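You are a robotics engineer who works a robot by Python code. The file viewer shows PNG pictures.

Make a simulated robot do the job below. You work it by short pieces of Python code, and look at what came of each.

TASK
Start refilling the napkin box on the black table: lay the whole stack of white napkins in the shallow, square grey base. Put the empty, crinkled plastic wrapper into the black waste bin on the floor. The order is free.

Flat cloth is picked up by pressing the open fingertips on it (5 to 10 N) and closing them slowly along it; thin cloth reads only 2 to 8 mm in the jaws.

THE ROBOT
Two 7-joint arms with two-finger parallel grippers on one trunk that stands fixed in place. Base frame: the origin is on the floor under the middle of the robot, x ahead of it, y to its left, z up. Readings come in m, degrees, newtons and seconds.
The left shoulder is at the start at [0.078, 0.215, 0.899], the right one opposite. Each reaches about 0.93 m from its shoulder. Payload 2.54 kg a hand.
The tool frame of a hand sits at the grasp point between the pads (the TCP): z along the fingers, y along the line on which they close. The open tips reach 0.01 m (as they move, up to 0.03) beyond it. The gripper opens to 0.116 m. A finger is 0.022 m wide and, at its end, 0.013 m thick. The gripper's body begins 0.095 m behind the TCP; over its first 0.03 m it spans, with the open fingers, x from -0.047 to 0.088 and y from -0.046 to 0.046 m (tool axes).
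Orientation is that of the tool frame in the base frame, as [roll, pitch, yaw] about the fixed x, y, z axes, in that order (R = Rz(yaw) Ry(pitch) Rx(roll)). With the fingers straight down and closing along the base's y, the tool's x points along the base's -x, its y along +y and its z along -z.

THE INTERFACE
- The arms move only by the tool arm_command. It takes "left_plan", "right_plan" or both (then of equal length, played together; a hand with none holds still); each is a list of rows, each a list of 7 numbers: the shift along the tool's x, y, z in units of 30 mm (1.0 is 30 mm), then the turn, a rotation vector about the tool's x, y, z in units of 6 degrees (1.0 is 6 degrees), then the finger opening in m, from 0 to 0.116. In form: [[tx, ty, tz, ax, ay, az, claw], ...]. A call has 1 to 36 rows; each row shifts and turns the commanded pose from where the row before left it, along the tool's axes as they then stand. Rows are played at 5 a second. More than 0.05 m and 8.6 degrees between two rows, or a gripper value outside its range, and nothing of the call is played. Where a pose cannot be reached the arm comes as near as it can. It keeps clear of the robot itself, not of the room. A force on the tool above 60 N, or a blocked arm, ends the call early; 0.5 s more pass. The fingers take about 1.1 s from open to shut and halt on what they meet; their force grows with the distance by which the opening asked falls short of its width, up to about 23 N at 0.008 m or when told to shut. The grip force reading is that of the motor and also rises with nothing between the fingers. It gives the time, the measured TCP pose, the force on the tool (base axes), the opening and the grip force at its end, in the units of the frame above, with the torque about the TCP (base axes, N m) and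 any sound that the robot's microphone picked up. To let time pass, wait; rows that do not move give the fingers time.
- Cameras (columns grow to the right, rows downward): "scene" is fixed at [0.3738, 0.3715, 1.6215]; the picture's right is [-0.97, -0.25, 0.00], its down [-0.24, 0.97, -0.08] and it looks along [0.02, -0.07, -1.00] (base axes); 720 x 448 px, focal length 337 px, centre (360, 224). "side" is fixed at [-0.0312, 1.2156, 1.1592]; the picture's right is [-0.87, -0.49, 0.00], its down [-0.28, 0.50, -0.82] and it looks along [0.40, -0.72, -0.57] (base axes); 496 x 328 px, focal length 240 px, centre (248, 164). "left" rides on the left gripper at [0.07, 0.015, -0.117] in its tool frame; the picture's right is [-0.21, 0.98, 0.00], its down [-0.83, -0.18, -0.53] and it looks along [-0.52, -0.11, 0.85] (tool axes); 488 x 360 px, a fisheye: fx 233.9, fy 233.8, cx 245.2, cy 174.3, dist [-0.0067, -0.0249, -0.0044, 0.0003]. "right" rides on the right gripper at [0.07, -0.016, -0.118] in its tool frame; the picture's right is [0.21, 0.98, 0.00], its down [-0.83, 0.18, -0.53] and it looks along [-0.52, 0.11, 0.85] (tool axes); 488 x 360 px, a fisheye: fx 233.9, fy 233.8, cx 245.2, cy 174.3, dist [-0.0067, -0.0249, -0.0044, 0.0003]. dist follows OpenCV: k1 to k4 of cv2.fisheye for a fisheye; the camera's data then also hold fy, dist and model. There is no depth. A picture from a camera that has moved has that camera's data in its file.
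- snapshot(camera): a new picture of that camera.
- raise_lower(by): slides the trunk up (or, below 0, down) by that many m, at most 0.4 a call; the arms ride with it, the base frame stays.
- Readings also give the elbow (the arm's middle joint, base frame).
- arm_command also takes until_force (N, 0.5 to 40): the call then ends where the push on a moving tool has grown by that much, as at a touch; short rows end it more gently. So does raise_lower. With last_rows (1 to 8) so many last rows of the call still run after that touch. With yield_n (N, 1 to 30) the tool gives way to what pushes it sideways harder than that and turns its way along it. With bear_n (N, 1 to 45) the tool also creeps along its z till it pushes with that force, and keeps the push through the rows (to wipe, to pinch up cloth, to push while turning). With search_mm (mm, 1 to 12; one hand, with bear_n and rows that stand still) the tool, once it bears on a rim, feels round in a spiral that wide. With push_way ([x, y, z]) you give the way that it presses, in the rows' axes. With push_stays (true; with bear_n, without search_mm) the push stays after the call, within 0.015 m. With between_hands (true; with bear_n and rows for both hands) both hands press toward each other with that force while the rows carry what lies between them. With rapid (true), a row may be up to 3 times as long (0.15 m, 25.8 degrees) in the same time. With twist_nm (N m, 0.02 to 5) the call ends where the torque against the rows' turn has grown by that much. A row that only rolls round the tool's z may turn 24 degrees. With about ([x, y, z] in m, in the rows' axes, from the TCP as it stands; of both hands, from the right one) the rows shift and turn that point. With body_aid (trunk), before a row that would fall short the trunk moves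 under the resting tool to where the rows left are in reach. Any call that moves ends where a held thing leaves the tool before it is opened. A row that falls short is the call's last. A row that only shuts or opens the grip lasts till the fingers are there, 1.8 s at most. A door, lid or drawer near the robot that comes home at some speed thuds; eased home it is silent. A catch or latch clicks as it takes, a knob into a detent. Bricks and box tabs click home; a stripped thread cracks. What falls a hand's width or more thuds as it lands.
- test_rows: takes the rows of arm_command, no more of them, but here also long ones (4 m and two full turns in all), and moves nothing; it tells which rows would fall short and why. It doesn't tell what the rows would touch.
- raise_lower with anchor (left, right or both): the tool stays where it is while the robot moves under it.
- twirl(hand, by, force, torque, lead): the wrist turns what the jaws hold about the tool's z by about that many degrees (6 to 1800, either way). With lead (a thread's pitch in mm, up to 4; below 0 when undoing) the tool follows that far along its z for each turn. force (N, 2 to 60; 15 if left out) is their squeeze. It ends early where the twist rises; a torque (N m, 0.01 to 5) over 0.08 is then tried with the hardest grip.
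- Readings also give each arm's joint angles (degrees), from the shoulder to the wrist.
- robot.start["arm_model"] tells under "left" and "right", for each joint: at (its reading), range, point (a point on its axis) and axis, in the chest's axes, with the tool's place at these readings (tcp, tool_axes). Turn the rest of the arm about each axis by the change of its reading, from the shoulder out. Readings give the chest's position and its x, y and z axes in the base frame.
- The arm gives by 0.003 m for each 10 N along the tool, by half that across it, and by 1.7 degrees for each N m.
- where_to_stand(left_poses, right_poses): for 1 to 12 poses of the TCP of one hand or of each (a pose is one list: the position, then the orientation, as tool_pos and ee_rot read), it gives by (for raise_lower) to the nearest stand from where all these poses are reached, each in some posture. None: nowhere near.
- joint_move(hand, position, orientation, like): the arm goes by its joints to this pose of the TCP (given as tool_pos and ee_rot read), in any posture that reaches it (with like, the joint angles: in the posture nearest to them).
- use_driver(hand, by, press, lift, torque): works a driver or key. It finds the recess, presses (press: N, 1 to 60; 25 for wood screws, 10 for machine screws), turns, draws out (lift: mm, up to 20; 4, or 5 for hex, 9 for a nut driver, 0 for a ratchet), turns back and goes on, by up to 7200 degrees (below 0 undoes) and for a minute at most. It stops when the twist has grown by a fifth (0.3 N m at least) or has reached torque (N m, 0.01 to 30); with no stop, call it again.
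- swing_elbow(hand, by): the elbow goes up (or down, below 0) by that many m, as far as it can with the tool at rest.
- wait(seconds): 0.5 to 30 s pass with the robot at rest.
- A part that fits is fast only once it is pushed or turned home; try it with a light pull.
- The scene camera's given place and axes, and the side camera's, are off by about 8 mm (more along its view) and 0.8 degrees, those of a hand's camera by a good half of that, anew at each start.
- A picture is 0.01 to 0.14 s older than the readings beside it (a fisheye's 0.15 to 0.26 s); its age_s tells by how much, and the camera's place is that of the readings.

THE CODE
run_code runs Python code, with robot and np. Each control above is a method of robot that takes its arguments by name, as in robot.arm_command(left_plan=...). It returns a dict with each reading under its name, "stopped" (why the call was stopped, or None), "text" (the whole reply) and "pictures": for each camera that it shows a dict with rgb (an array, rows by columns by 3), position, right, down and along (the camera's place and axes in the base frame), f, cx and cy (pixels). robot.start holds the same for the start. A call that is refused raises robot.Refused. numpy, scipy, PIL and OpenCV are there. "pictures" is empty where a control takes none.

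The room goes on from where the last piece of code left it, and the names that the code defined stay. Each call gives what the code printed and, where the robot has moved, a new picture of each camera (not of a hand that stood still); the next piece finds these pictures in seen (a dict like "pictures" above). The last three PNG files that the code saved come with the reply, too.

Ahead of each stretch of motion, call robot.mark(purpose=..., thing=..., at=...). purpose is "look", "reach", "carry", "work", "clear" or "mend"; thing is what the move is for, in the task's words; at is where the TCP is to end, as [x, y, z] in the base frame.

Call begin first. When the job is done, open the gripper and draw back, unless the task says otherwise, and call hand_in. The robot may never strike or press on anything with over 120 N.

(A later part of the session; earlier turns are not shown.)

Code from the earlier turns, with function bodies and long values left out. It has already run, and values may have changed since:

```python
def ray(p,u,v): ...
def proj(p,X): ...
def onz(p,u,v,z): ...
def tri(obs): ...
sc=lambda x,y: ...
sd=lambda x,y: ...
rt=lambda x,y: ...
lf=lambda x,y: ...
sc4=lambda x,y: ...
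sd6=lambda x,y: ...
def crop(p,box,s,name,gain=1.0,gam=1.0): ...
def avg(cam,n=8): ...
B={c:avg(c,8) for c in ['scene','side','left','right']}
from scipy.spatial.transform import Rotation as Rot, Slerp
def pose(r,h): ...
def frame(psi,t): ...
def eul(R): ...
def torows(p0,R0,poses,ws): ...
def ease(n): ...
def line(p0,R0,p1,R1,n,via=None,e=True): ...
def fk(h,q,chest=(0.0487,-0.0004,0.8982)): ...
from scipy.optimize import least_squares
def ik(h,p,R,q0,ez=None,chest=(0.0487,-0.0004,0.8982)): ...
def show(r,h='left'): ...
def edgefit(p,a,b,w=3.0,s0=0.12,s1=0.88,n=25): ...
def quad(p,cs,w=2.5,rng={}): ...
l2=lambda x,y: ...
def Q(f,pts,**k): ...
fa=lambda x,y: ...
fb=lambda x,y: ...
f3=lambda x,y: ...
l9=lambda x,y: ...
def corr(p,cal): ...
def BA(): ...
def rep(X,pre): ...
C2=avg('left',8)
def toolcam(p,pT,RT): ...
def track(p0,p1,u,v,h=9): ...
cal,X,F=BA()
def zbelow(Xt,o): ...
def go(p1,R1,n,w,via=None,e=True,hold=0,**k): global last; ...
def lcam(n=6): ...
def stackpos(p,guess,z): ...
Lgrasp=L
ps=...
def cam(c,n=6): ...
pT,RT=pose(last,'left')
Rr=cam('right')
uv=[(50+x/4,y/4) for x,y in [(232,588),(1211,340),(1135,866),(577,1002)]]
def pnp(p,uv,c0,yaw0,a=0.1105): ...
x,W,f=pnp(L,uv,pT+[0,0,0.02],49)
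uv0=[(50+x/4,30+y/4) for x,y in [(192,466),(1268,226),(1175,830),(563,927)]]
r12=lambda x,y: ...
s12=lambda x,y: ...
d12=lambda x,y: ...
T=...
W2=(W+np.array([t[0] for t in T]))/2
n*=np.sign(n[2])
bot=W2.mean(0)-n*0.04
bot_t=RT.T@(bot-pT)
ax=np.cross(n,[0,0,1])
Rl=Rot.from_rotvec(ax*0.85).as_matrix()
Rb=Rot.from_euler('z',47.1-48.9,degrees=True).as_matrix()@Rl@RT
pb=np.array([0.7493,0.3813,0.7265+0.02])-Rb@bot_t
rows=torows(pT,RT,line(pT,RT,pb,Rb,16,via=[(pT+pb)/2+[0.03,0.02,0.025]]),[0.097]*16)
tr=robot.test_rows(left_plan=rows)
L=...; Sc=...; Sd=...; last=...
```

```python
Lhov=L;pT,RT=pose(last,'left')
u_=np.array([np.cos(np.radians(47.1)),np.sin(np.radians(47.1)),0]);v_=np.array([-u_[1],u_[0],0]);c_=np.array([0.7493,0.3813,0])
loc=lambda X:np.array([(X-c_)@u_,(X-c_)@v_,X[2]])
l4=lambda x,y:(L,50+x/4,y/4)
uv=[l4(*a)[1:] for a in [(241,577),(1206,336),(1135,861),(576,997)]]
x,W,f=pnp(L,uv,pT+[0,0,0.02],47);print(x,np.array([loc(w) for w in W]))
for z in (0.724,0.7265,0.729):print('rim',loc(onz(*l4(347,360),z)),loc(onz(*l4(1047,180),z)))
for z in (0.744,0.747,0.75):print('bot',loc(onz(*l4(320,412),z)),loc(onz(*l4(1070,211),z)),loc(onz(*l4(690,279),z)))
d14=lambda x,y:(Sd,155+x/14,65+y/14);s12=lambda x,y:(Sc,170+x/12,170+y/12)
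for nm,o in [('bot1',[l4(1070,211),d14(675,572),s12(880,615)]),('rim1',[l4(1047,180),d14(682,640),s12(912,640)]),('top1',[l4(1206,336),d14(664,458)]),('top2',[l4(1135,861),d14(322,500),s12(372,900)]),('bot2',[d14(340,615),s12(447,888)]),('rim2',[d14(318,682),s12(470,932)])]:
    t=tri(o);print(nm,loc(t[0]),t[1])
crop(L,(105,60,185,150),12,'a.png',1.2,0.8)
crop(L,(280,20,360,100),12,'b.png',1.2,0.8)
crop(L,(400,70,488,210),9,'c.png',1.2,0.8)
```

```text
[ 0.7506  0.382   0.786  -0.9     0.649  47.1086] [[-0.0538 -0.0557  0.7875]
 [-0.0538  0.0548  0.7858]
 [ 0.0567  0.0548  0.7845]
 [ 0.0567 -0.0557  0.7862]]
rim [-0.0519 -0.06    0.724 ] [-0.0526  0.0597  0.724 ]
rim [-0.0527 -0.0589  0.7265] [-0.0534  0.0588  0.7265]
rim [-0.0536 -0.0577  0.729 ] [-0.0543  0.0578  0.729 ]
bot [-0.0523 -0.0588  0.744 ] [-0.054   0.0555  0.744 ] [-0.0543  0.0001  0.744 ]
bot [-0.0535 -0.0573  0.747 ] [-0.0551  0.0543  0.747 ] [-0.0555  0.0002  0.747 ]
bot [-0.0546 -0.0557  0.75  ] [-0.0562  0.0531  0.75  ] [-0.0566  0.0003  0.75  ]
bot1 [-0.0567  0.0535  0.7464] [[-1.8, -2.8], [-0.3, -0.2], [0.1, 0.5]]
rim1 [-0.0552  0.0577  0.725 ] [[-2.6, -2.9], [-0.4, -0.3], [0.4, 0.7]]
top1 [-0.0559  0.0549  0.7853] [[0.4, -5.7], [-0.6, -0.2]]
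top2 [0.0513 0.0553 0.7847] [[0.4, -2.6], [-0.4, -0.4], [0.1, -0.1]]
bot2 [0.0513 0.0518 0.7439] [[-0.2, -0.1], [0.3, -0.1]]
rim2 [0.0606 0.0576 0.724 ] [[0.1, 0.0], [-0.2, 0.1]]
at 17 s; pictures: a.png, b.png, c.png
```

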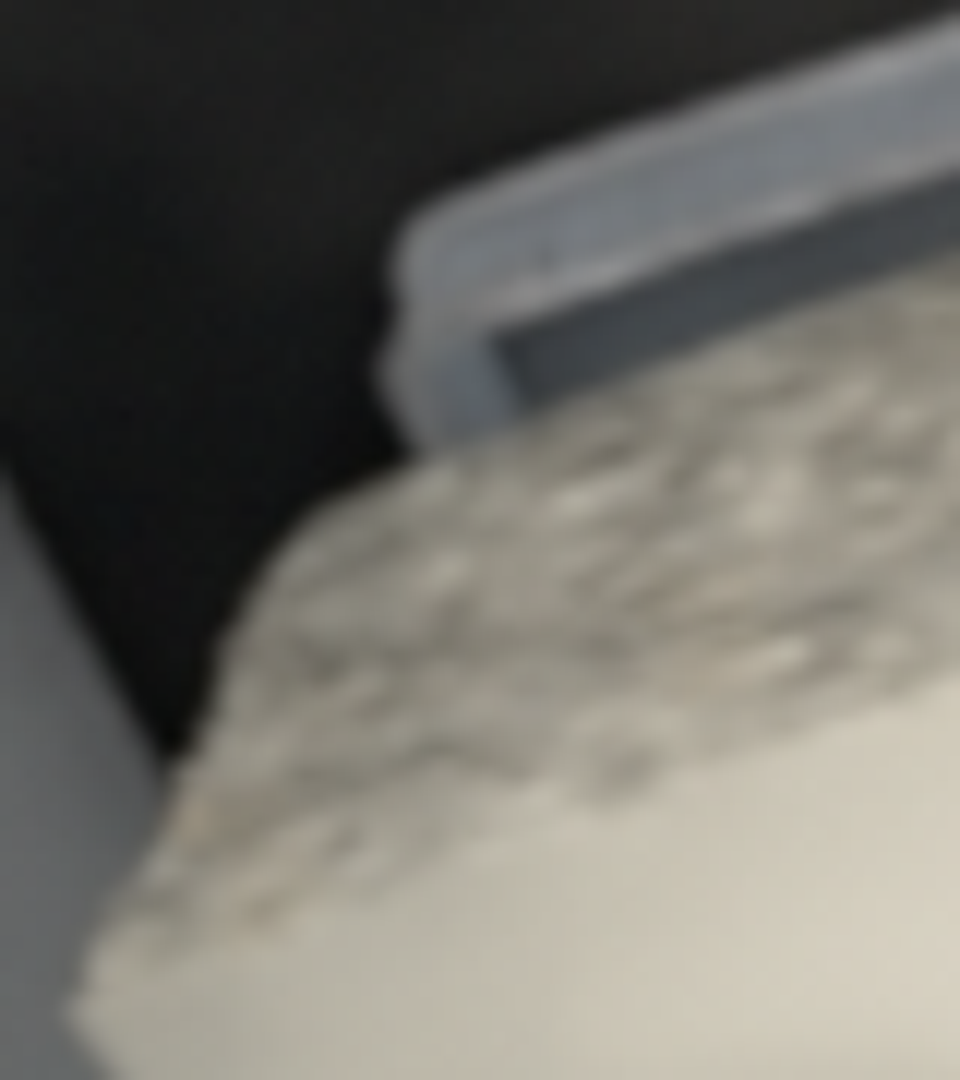

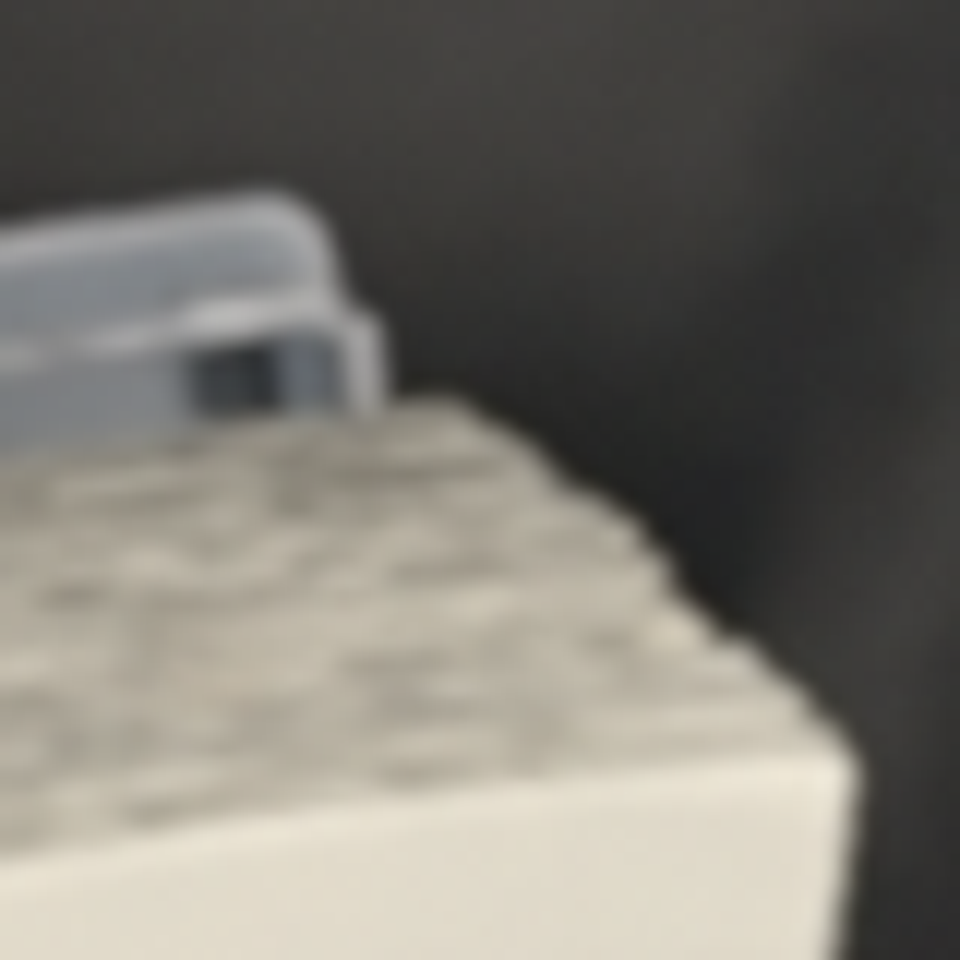

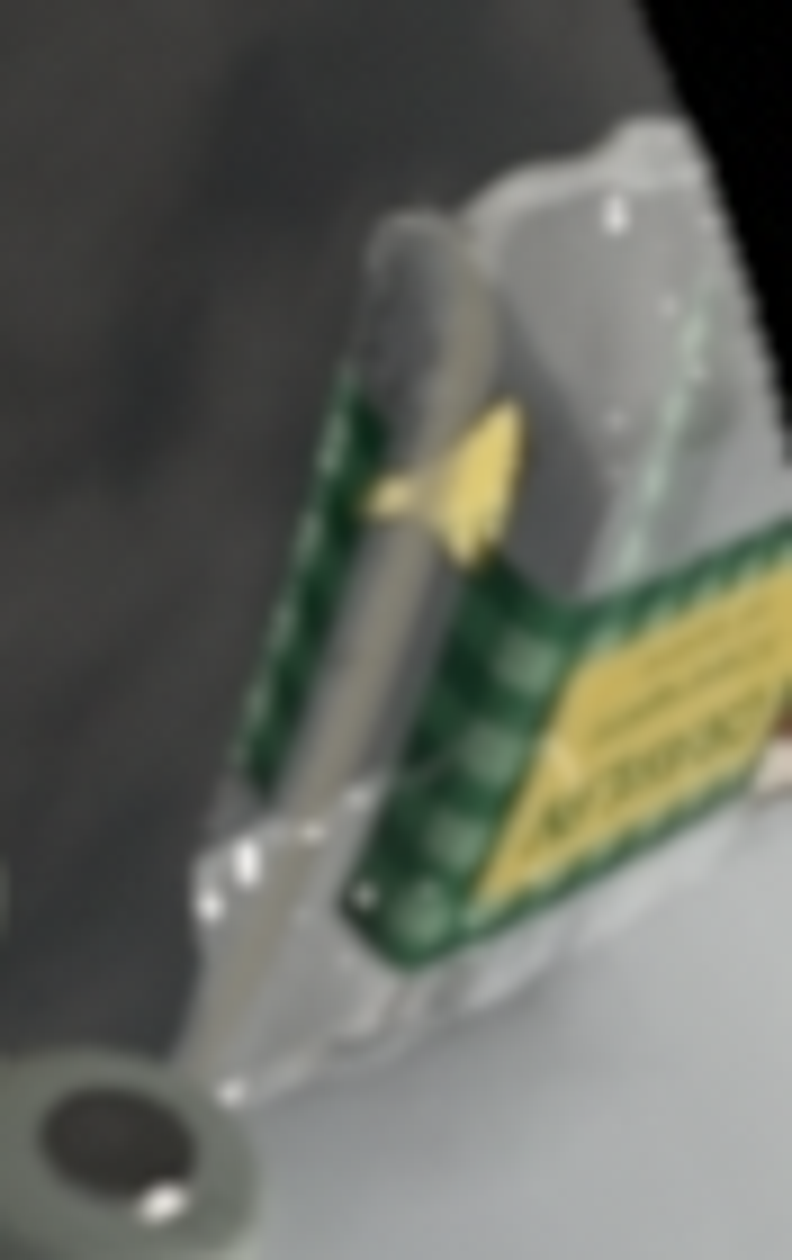

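```python
go(pT+0.0048*u_+0.0012*v_+[0,0,-0.015],RT,4,0.097,via=[pT+0.0048*u_+0.0012*v_+[0,0,-0.005]],hold=2)
def looks():
    global L,Sd,Sc
    L=lcam();crop(L,(100,20,370,170),6,'a.png',1.2,0.8)
    Sd=cam('side');crop(Sd,(155,65,235,130),14,'b.png',1.3,0.8)
    Sc=cam('scene');crop(Sc,(170,170,260,260),12,'c.png',1.3,0.8)
looks()
```

```text
None t 18.8 
 left_tool_pos: [0.7486, 0.3808, 0.7604] 
 left_ee_rot: [175.8, 15.7, -133.0] 
 left_contact_force: [0.9, -0.2, -0.9] 
 left_mean force: [0.08, 0.25, -0.5] 
 left_moment: [-0.01, -0.02, -0.02] 
 left_width: 0.1 
 left_finger_force: 9.6 
 left_joint angles: [100.4, 31.1, -97.5, 44.0, -97.9, 90.5, -120.5] 
 left_elbow: [0.3809, 0.378, 0.9561] 
 left joints allow a turn about the tool's z of: [50.0, -290.0] 
 chest position: [0.0471, 0.0004, 0.8998]
at 19 s; pictures: scene, left, side, a.png, b.png, c.png
```

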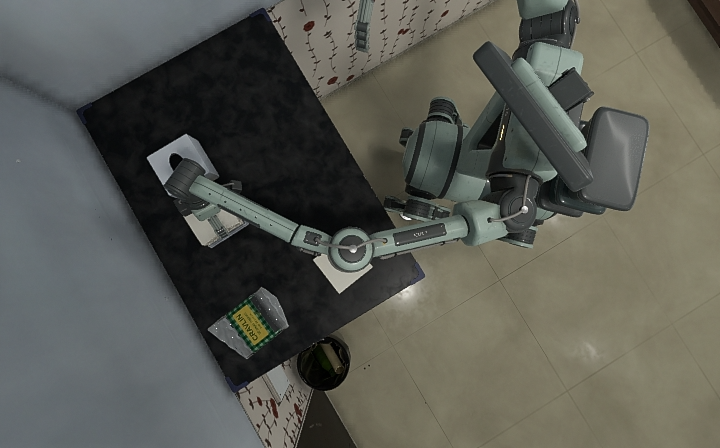

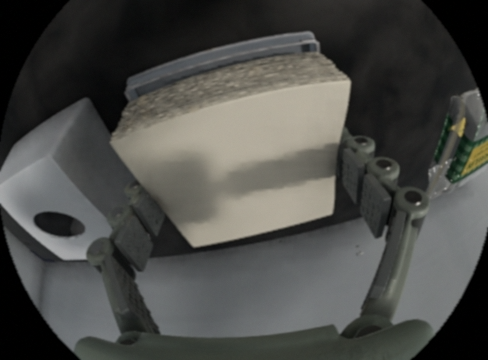

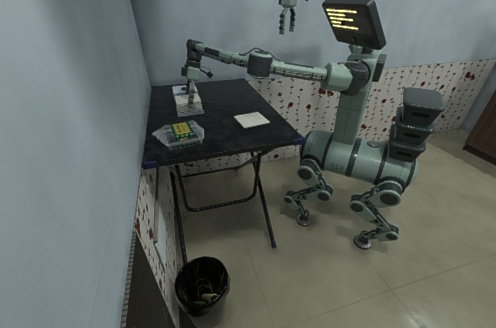

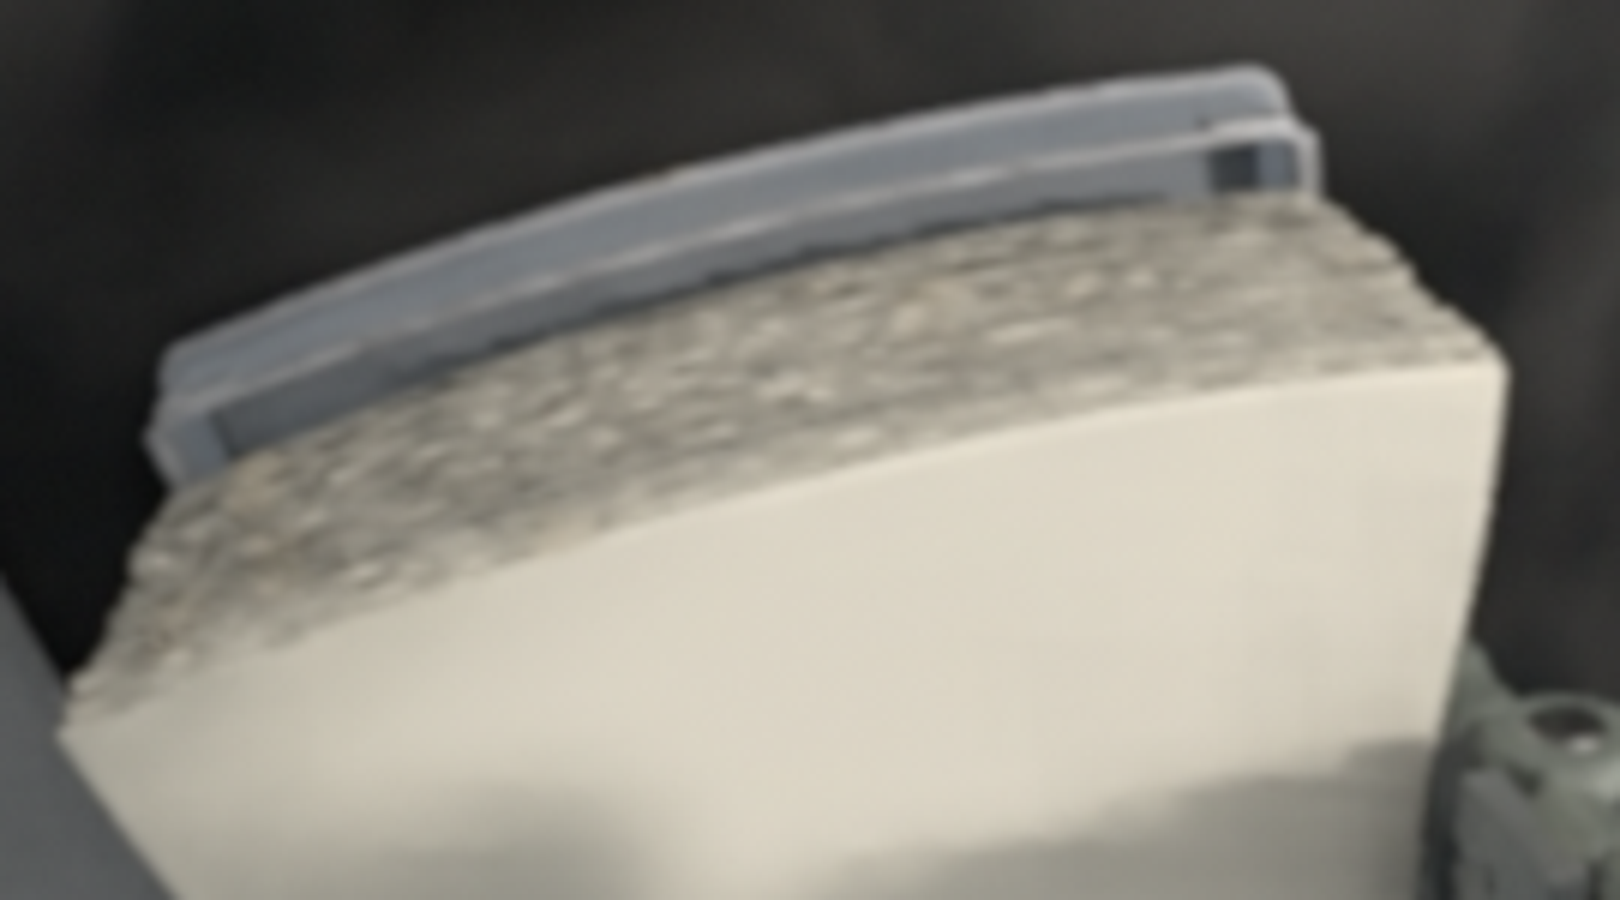

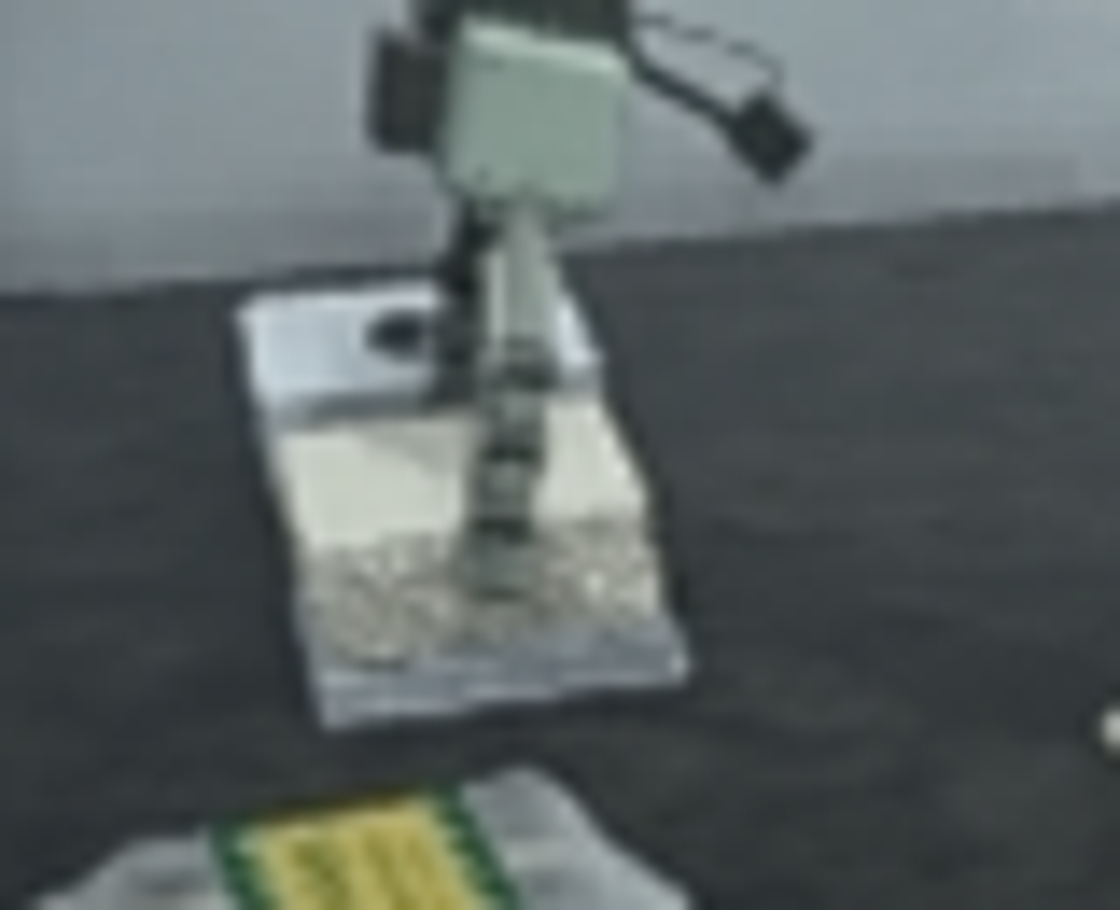

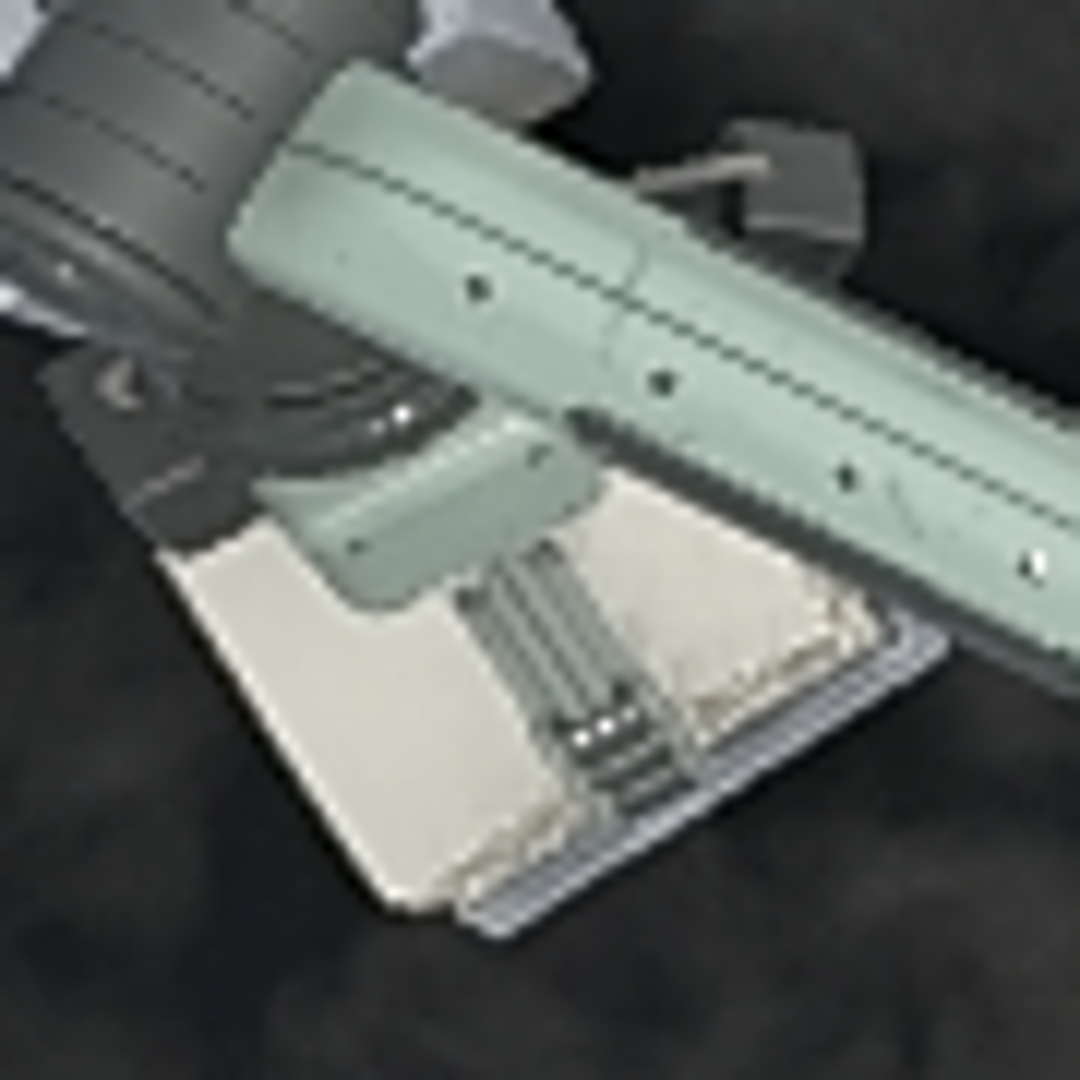

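```python
l6=lambda x,y:(L,100+x/6,20+y/6)
print([ (loc(t[0]),t[1]) for t in (tri([l6(1322,128),(Lhov,50+1047/4,183/4)]),tri([l6(141,435),(Lhov,50+347/4,364/4)]))])
for z in (0.724,0.7265):print('rim outer',loc(onz(*l6(141,435),z)),loc(onz(*l6(1322,160),z)),'inner',loc(onz(*l6(1300,165),z)),loc(onz(*l6(215,412),z)),loc(onz(*l6(700,247),z)),loc(onz(*l6(1240,141),z)))
for z in (0.729,0.732):print('bot',loc(onz(*l6(178,488),z)),loc(onz(*l6(715,285),z)),loc(onz(*l6(1310,190),z)))
uv=[l6(54,738)[1:],l6(1508,366)[1:],track(Lhov,L,50+1135/4,861/4,5),track(Lhov,L,50+576/4,997/4,5)]
x,W,f=pnp(L,uv,pT+[0,0,0.02],47);print(x,np.array([loc(w) for w in W]))
```

```text
[(array([-0.0658,  0.0446,  0.764 ]), [[0.3, 0.6], [-0.3, -0.5]]), (array([-0.05  , -0.0626,  0.7185]), [[0.1, 1.1], [-0.1, -1.0]])]
rim outer [-0.0526 -0.0594  0.724 ] [-0.0498  0.0609  0.724 ] inner [-0.0495  0.0585  0.724 ] [-0.0518 -0.0507  0.724 ] [-0.0524  0.      0.724 ] [-0.0528  0.0524  0.724 ]
rim outer [-0.0534 -0.0581  0.7265] [-0.0506  0.0598  0.7265] inner [-0.0504  0.0575  0.7265] [-0.0526 -0.0495  0.7265] [-0.0532  0.0002  0.7265] [-0.0536  0.0515  0.7265]
bot [-0.0473 -0.0557  0.729 ] [-0.05    0.0007  0.729 ] [-0.0485  0.0574  0.729 ]
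bot [-0.0484 -0.0542  0.732 ] [-0.0511  0.0009  0.732 ] [-0.0496  0.0562  0.732 ]
[ 0.7529  0.3874  0.7694 -0.9741  0.7186 47.2526] [[-0.0482 -0.0539  0.771 ]
 [-0.0485  0.0566  0.7691]
 [ 0.062   0.0569  0.7677]
 [ 0.0623 -0.0536  0.7696]]
at 19 s; pictures: none, as the robot has not moved
```

```python
pT,RT=pose(last,'left');p1=pT-0.0014*u_
ps=[(p1-[0,0,dz],RT) for dz in [0.001,0.003,0.005,0.007,0.009,0.011,0.013,0.015,0.017,0.019]]
last=robot.arm_command(left_plan=torows(pT,RT,ps,[0.097]*len(ps)),until_force=2.5);show(last)
looks()
```

```text
stopped in row 9 (left hand): the force on the tool changed by as much as was asked; the commanded pose now lies on the row's line, as far along as the tool got t 21.0 
 left_tool_pos: [0.7482, 0.3792, 0.7484] 
 left_ee_rot: [176.0, 15.8, -132.9] 
 left_contact_force: [0.0, 0.3, 1.2] 
 left_moment: [-0.08, -0.03, 0.02] 
 left_width: 0.1 
 left_finger_force: 9.6 
 left_joint angles: [99.5, 31.7, -97.6, 45.3, -98.0, 89.6, -119.6] 
 left_elbow: [0.3812, 0.3825, 0.9478] 
 left joints allow a turn about the tool's z of: [50.0, -290.0] 
 chest position: [0.047, 0.0004, 0.8998]
at 21 s; pictures: scene, left, side, a.png, b.png, c.png
```

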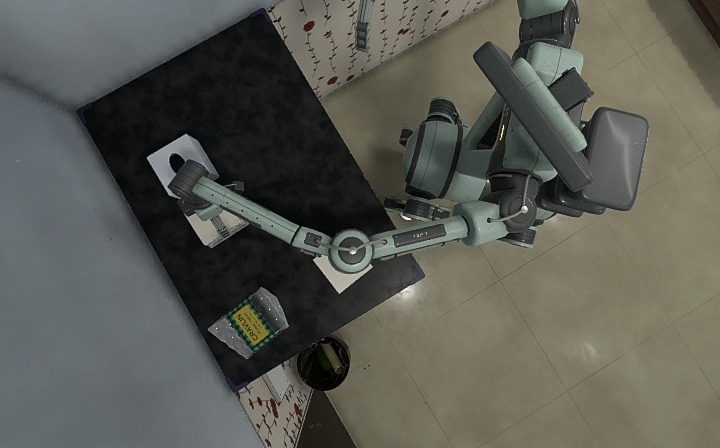

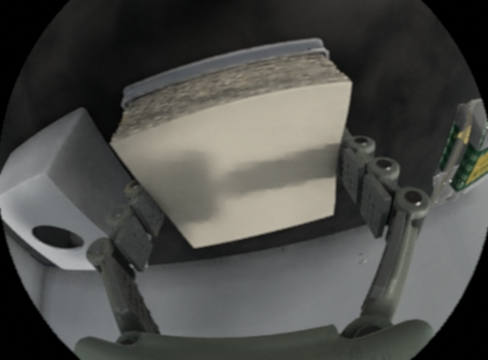

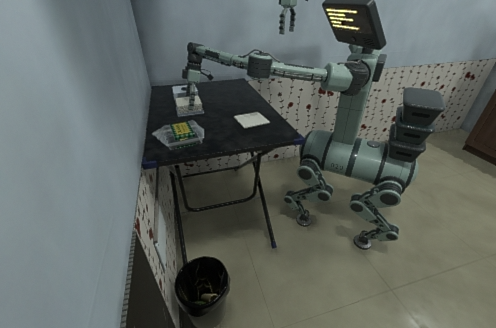

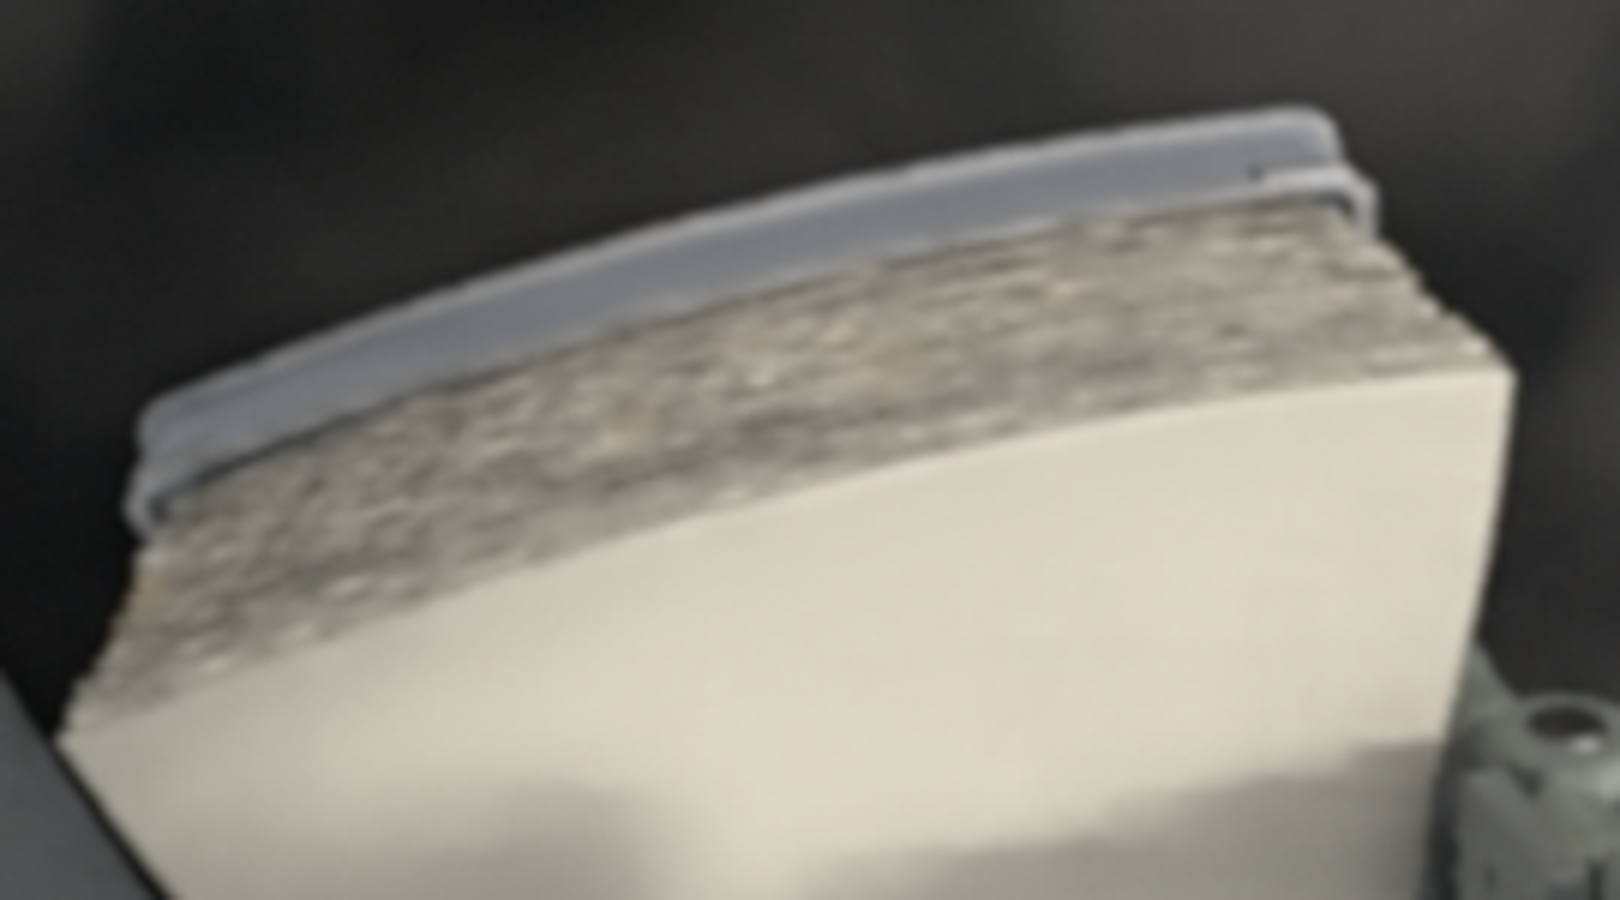

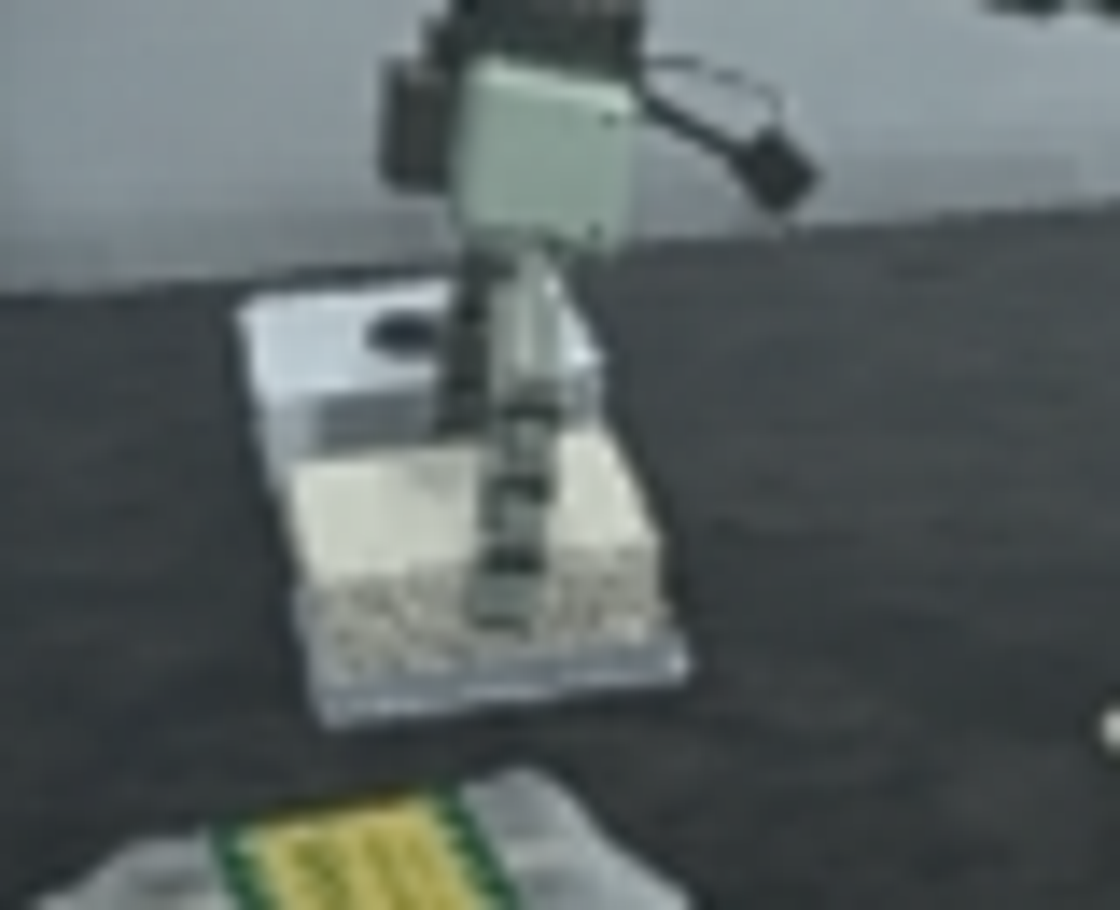

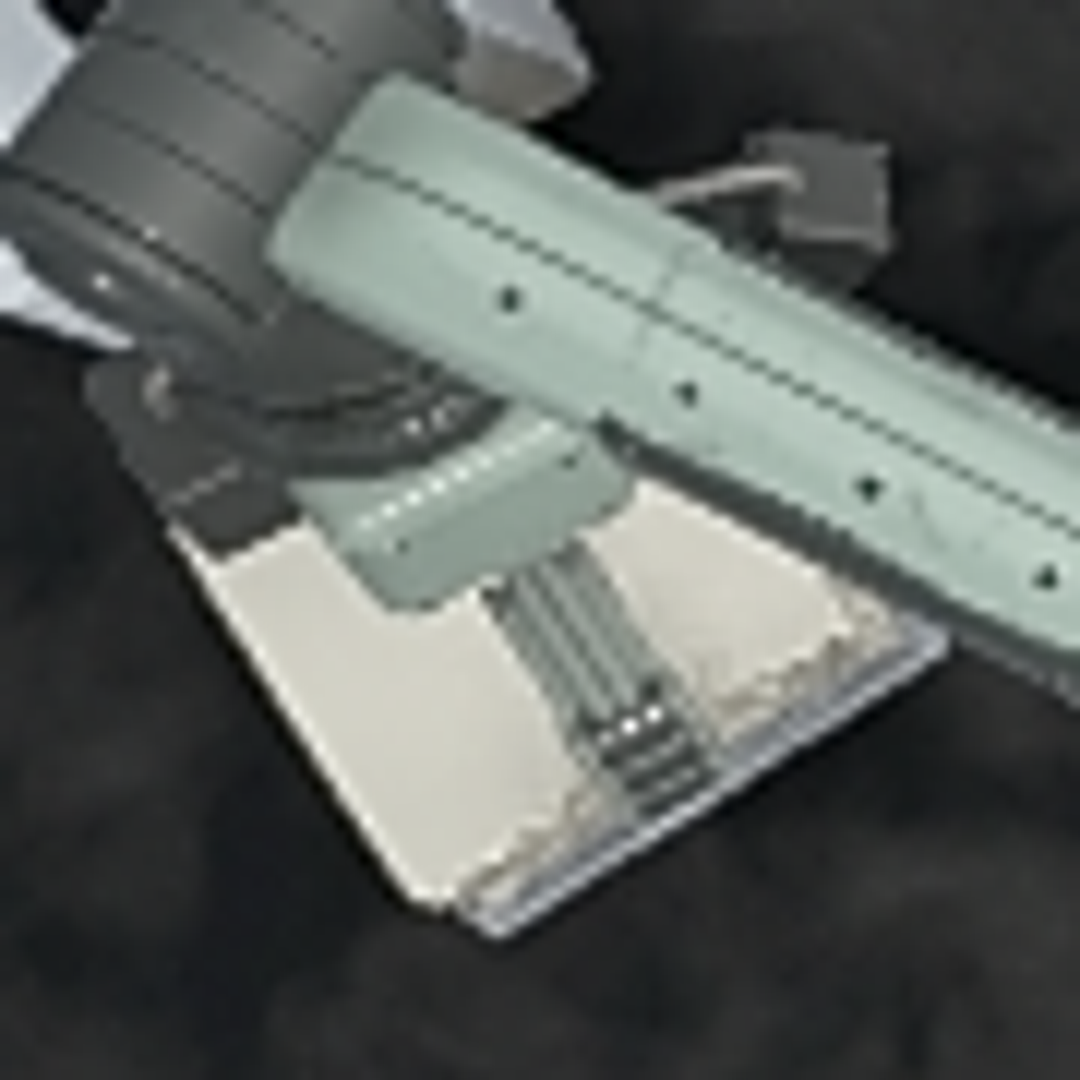

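```python
pT,RT=pose(last,'left')
robot.mark(purpose='clear',thing='stack of white napkins',at=(pT+[0,0,0.05]).tolist())
last=robot.arm_command(left_plan=[[0,0,0,0,0,0,0.116]]*2);show(last)
looks()
s10=lambda x,y:(corr(B['scene'],cal),195+x/10,275+y/10)
dw=lambda x,y:(corr(B['side'],cal),130+x/12,100+y/12)
lw=lambda x,y:(corr(C2,cal),320+x/14,235+y/14)
hw=lambda x,y:(Lhov,400+x/9,70+y/9)
WP={}
for nm,o in [('lab near -v',[s10(520,295),dw(665,262),lw(305,685),hw(578,665)]),('lab near +v',[s10(742,585),dw(735,385),lw(890,510)]),('lab far +v',[s10(597,705),dw(572,420),lw(825,615)]),('lab far -v',[s10(375,408),dw(513,292),lw(290,775),hw(470,912)]),
 ('near -v',[s10(667,115),dw(750,238),lw(195,440)]),('near +v',[s10(942,512),dw(890,450),lw(1010,232)]),('near mid',[s10(822,228),dw(890,350),lw(635,335)]),('far -v',[s10(125,545),dw(260,408)]),('far +v',[s10(520,842),dw(490,600)])]:
    t=tri(o);WP[nm]=t[0];print(nm,t)
```

```text
None t 22.2 
 left_tool_pos: [0.7471, 0.3812, 0.7491] 
 left_ee_rot: [176.0, 15.8, -132.9] 
 left_contact_force: [0.4, -1.0, -0.3] 
 left_mean force: [-0.15, 0.06, 0.07] 
 left_moment: [-0.01, 0.0, 0.01] 
 left_width: 0.1159 
 left_finger_force: 0.1 
 left_joint angles: [99.6, 31.8, -97.6, 45.4, -98.0, 89.6, -119.6] 
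 left_elbow: [0.382, 0.3835, 0.9503] 
 left joints allow a turn about the tool's z of: [50.0, -290.0] 
 chest position: [0.0471, 0.0004, 0.8998]
lab near -v (array([0.603 , 0.5739, 0.7612]), [[-0.4, -0.2], [-0.2, 0.0], [0.7, 0.7], [-0.6, -2.0]])
lab near +v (array([0.528 , 0.6294, 0.7612]), [[0.5, 0.1], [-0.2, -0.1], [-0.2, 0.0]])
lab far +v (array([0.5564, 0.6675, 0.761 ]), [[-0.1, 0.4], [0.0, -0.4], [-0.2, -0.6]])
lab far -v (array([0.6314, 0.6117, 0.761 ]), [[-0.9, 0.5], [0.2, -0.2], [0.0, 0.0], [-0.0, -1.9]])
near -v (array([0.5905, 0.5288, 0.742 ]), [[-3.3, 0.4], [3.3, 2.8], [-0.4, 5.2]])
near +v (array([0.4888, 0.6069, 0.7383]), [[-0.1, 0.2], [0.1, -0.1], [-0.1, -0.0]])
near mid (array([0.5329, 0.5487, 0.739 ]), [[1.2, 2.1], [0.2, -0.8], [-2.8, -0.4]])
far -v (array([0.6926, 0.6684, 0.729 ]), [[-0.4, 0.2], [0.3, 0.1]])
far +v (array([0.5678, 0.7125, 0.7209]), [[3.3, -1.6], [-2.5, -0.7]])
at 22 s; pictures: scene, left, side, a.png, b.png, c.png
```

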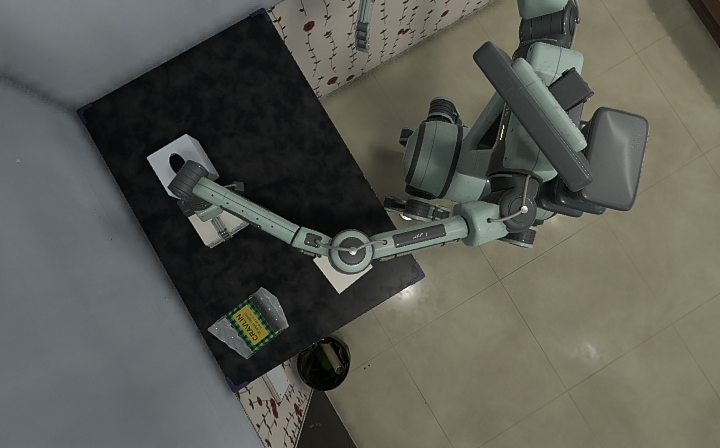

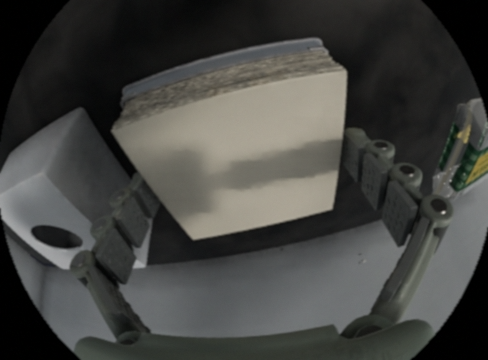

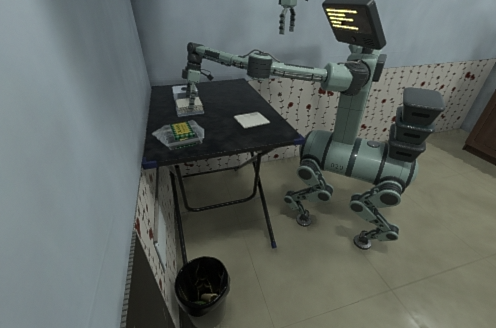

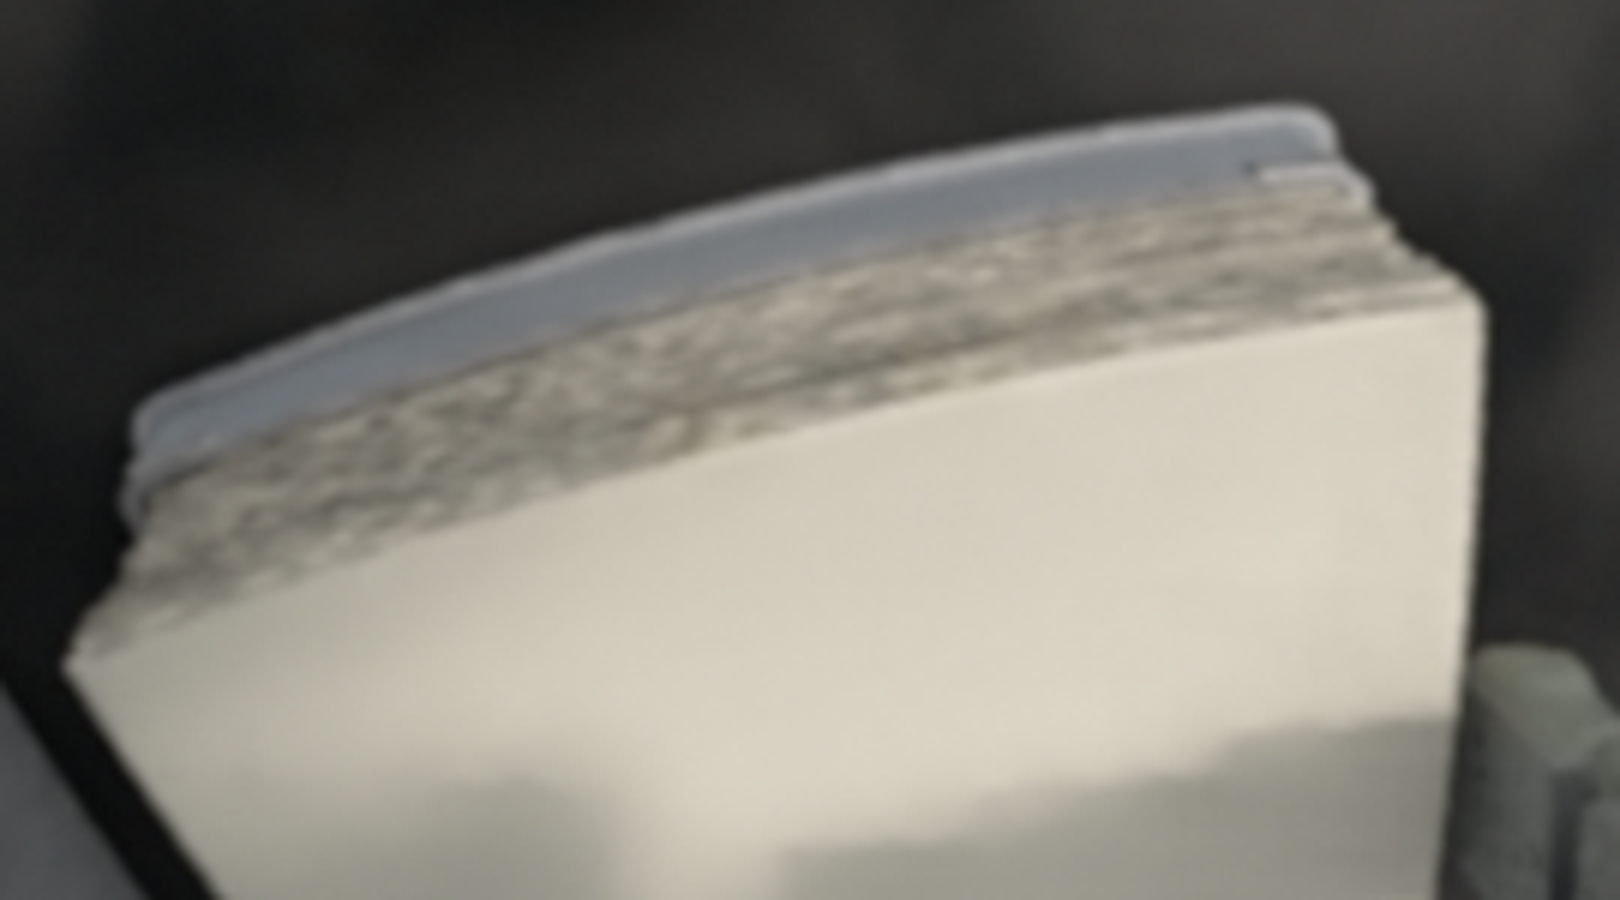

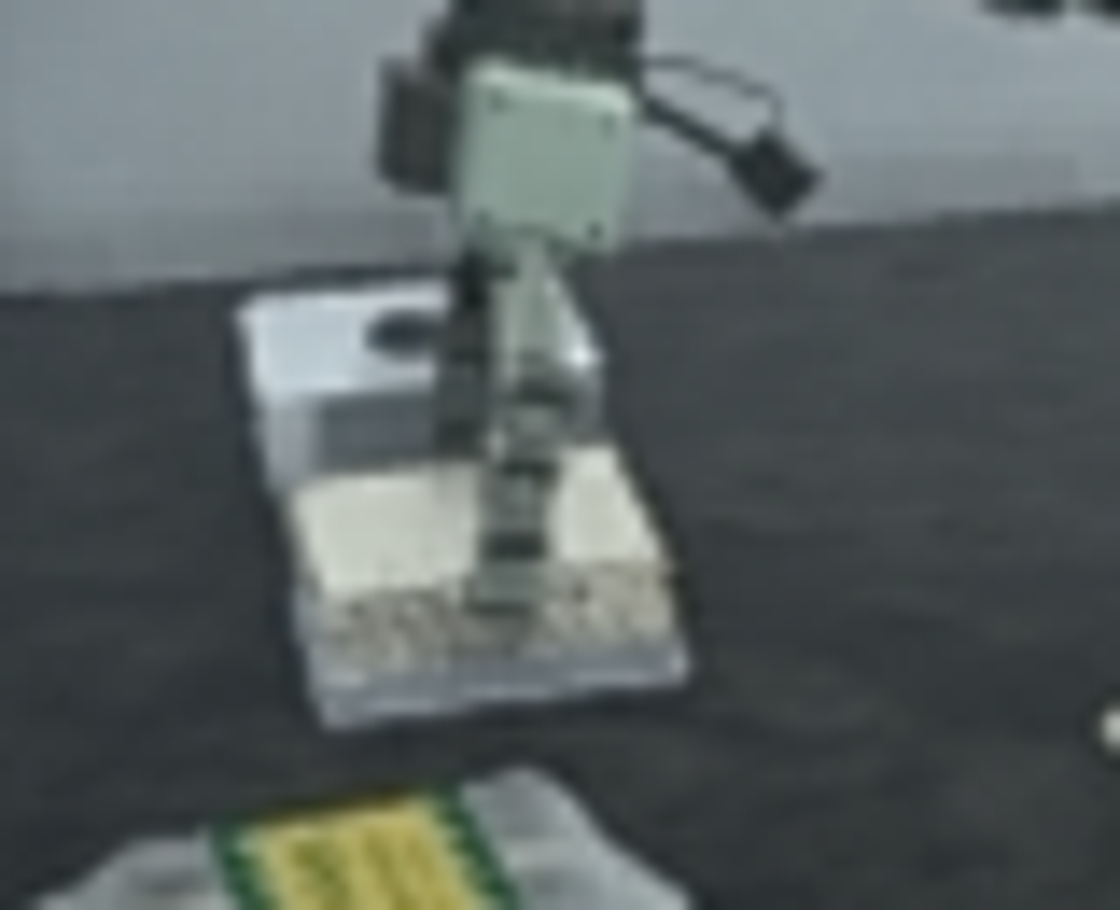

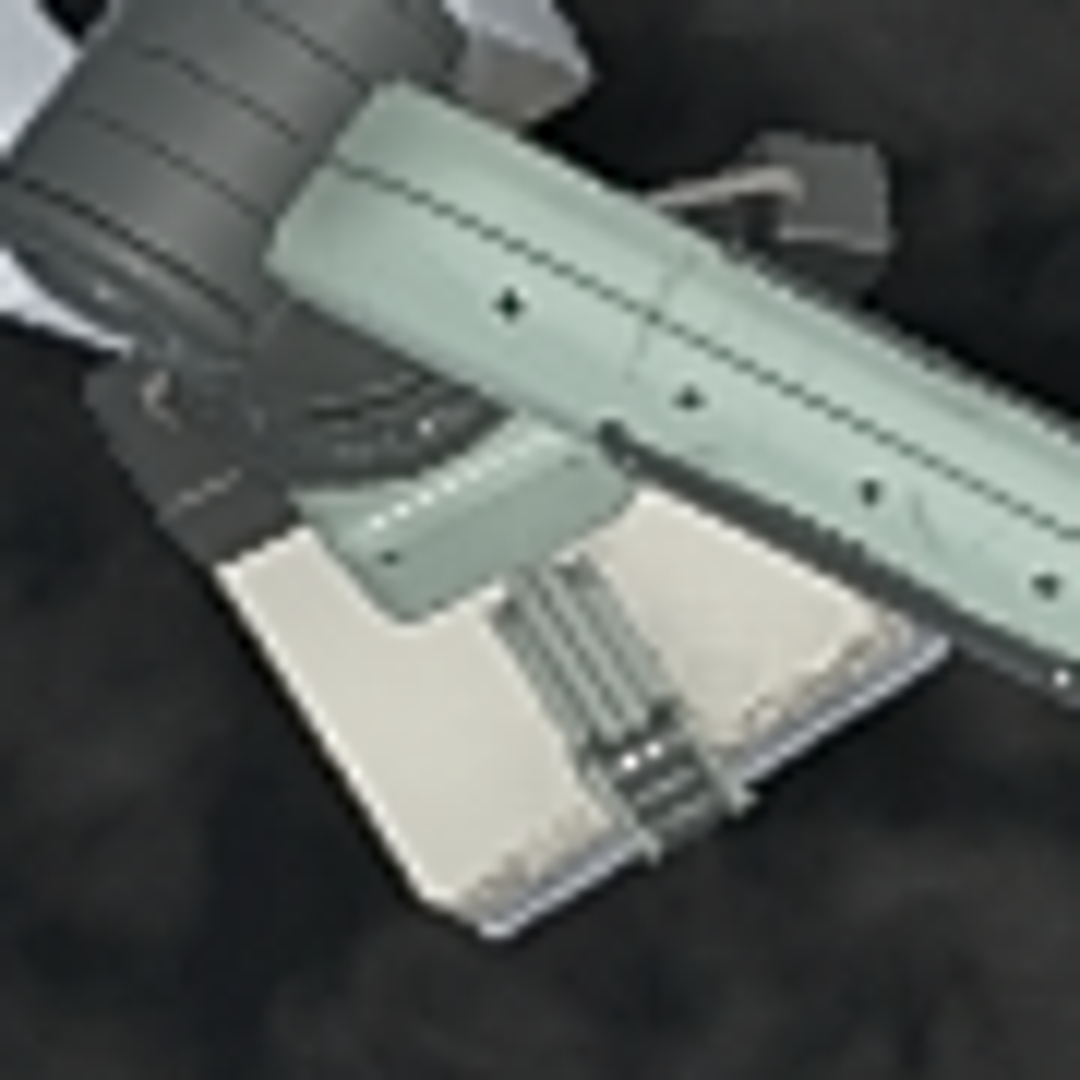

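```python
pT,RT=pose(last,'left')
cs=quad(L,[(110,130.5),(347.5,69.5),(333.5,208),(194,240)],w=2);print(pnp(L,cs,pT,47))
uw=np.array([np.cos(np.radians(53.4)),np.sin(np.radians(53.4)),0]);vw=np.array([-uw[1],uw[0],0]);cw=np.array([0.5797,0.6206,0])
Rw=frame(143.4,35);G=cw-0.02*uw+[0,0,0.742];pre=G-0.058*Rw[:,2]
p1=pT+[0,0,0.035]
ps=[(pT+[0,0,0.006],RT),(pT+[0,0,0.018],RT),(p1,RT)]+line(p1,RT,pre,Rw,12,via=[p1+[0,0,0.07],pre+[0.0,-0.03,0.05]])
rows=torows(pT,RT,ps,[0.116]*len(ps));tr=robot.test_rows(left_plan=rows);print(tr['text'])
if 'every row' in tr['text']:
    robot.mark(purpose='reach',thing='empty plastic wrapper',at=G.tolist())
    last=robot.arm_command(left_plan=rows+[[0,0,0,0,0,0,0.116]]*1);show(last)
    L=lcam();crop(L,(60,30,440,330),4,'a.png',1.2,0.8)
    Sd=cam('side');crop(Sd,(140,65,240,165),12,'b.png',1.3,0.8)
    Sc=cam('scene');crop(Sc,(170,170,260,260),12,'c.png',1.1,0.9)
```

```text
(array([ 0.7503,  0.3839,  0.7539, -0.0715,  0.2092, 47.5766]), array([[0.7538, 0.3058, 0.7542],
       [0.6723, 0.3804, 0.754 ],
       [0.7468, 0.462 , 0.7536],
       [0.8284, 0.3874, 0.7538]]), array([-0.3821, -0.4253, -0.1654,  0.5365,  0.2678, -0.39  ,  0.3196,  0.2618]))
every row is in reach
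None t 25.6 
 left_tool_pos: [0.549, 0.5789, 0.7893] 
 left_ee_rot: [-180.0, 35.2, -127.0] 
 left_contact_force: [-1.0, -0.3, 0.6] 
 left_moment: [0.0, -0.04, 0.0] 
 left_width: 0.1159 
 left_finger_force: 0.0 
 left_joint angles: [110.3, 81.7, -99.3, 100.1, -118.4, 88.1, -110.7] 
 left_elbow: [0.1458, 0.5577, 0.923] 
 left joints allow a turn about the tool's z of: [60.0, -280.0] 
 chest position: [0.0471, 0.0004, 0.8998]
at 26 s; pictures: scene, left, side, a.png, b.png, c.png
```

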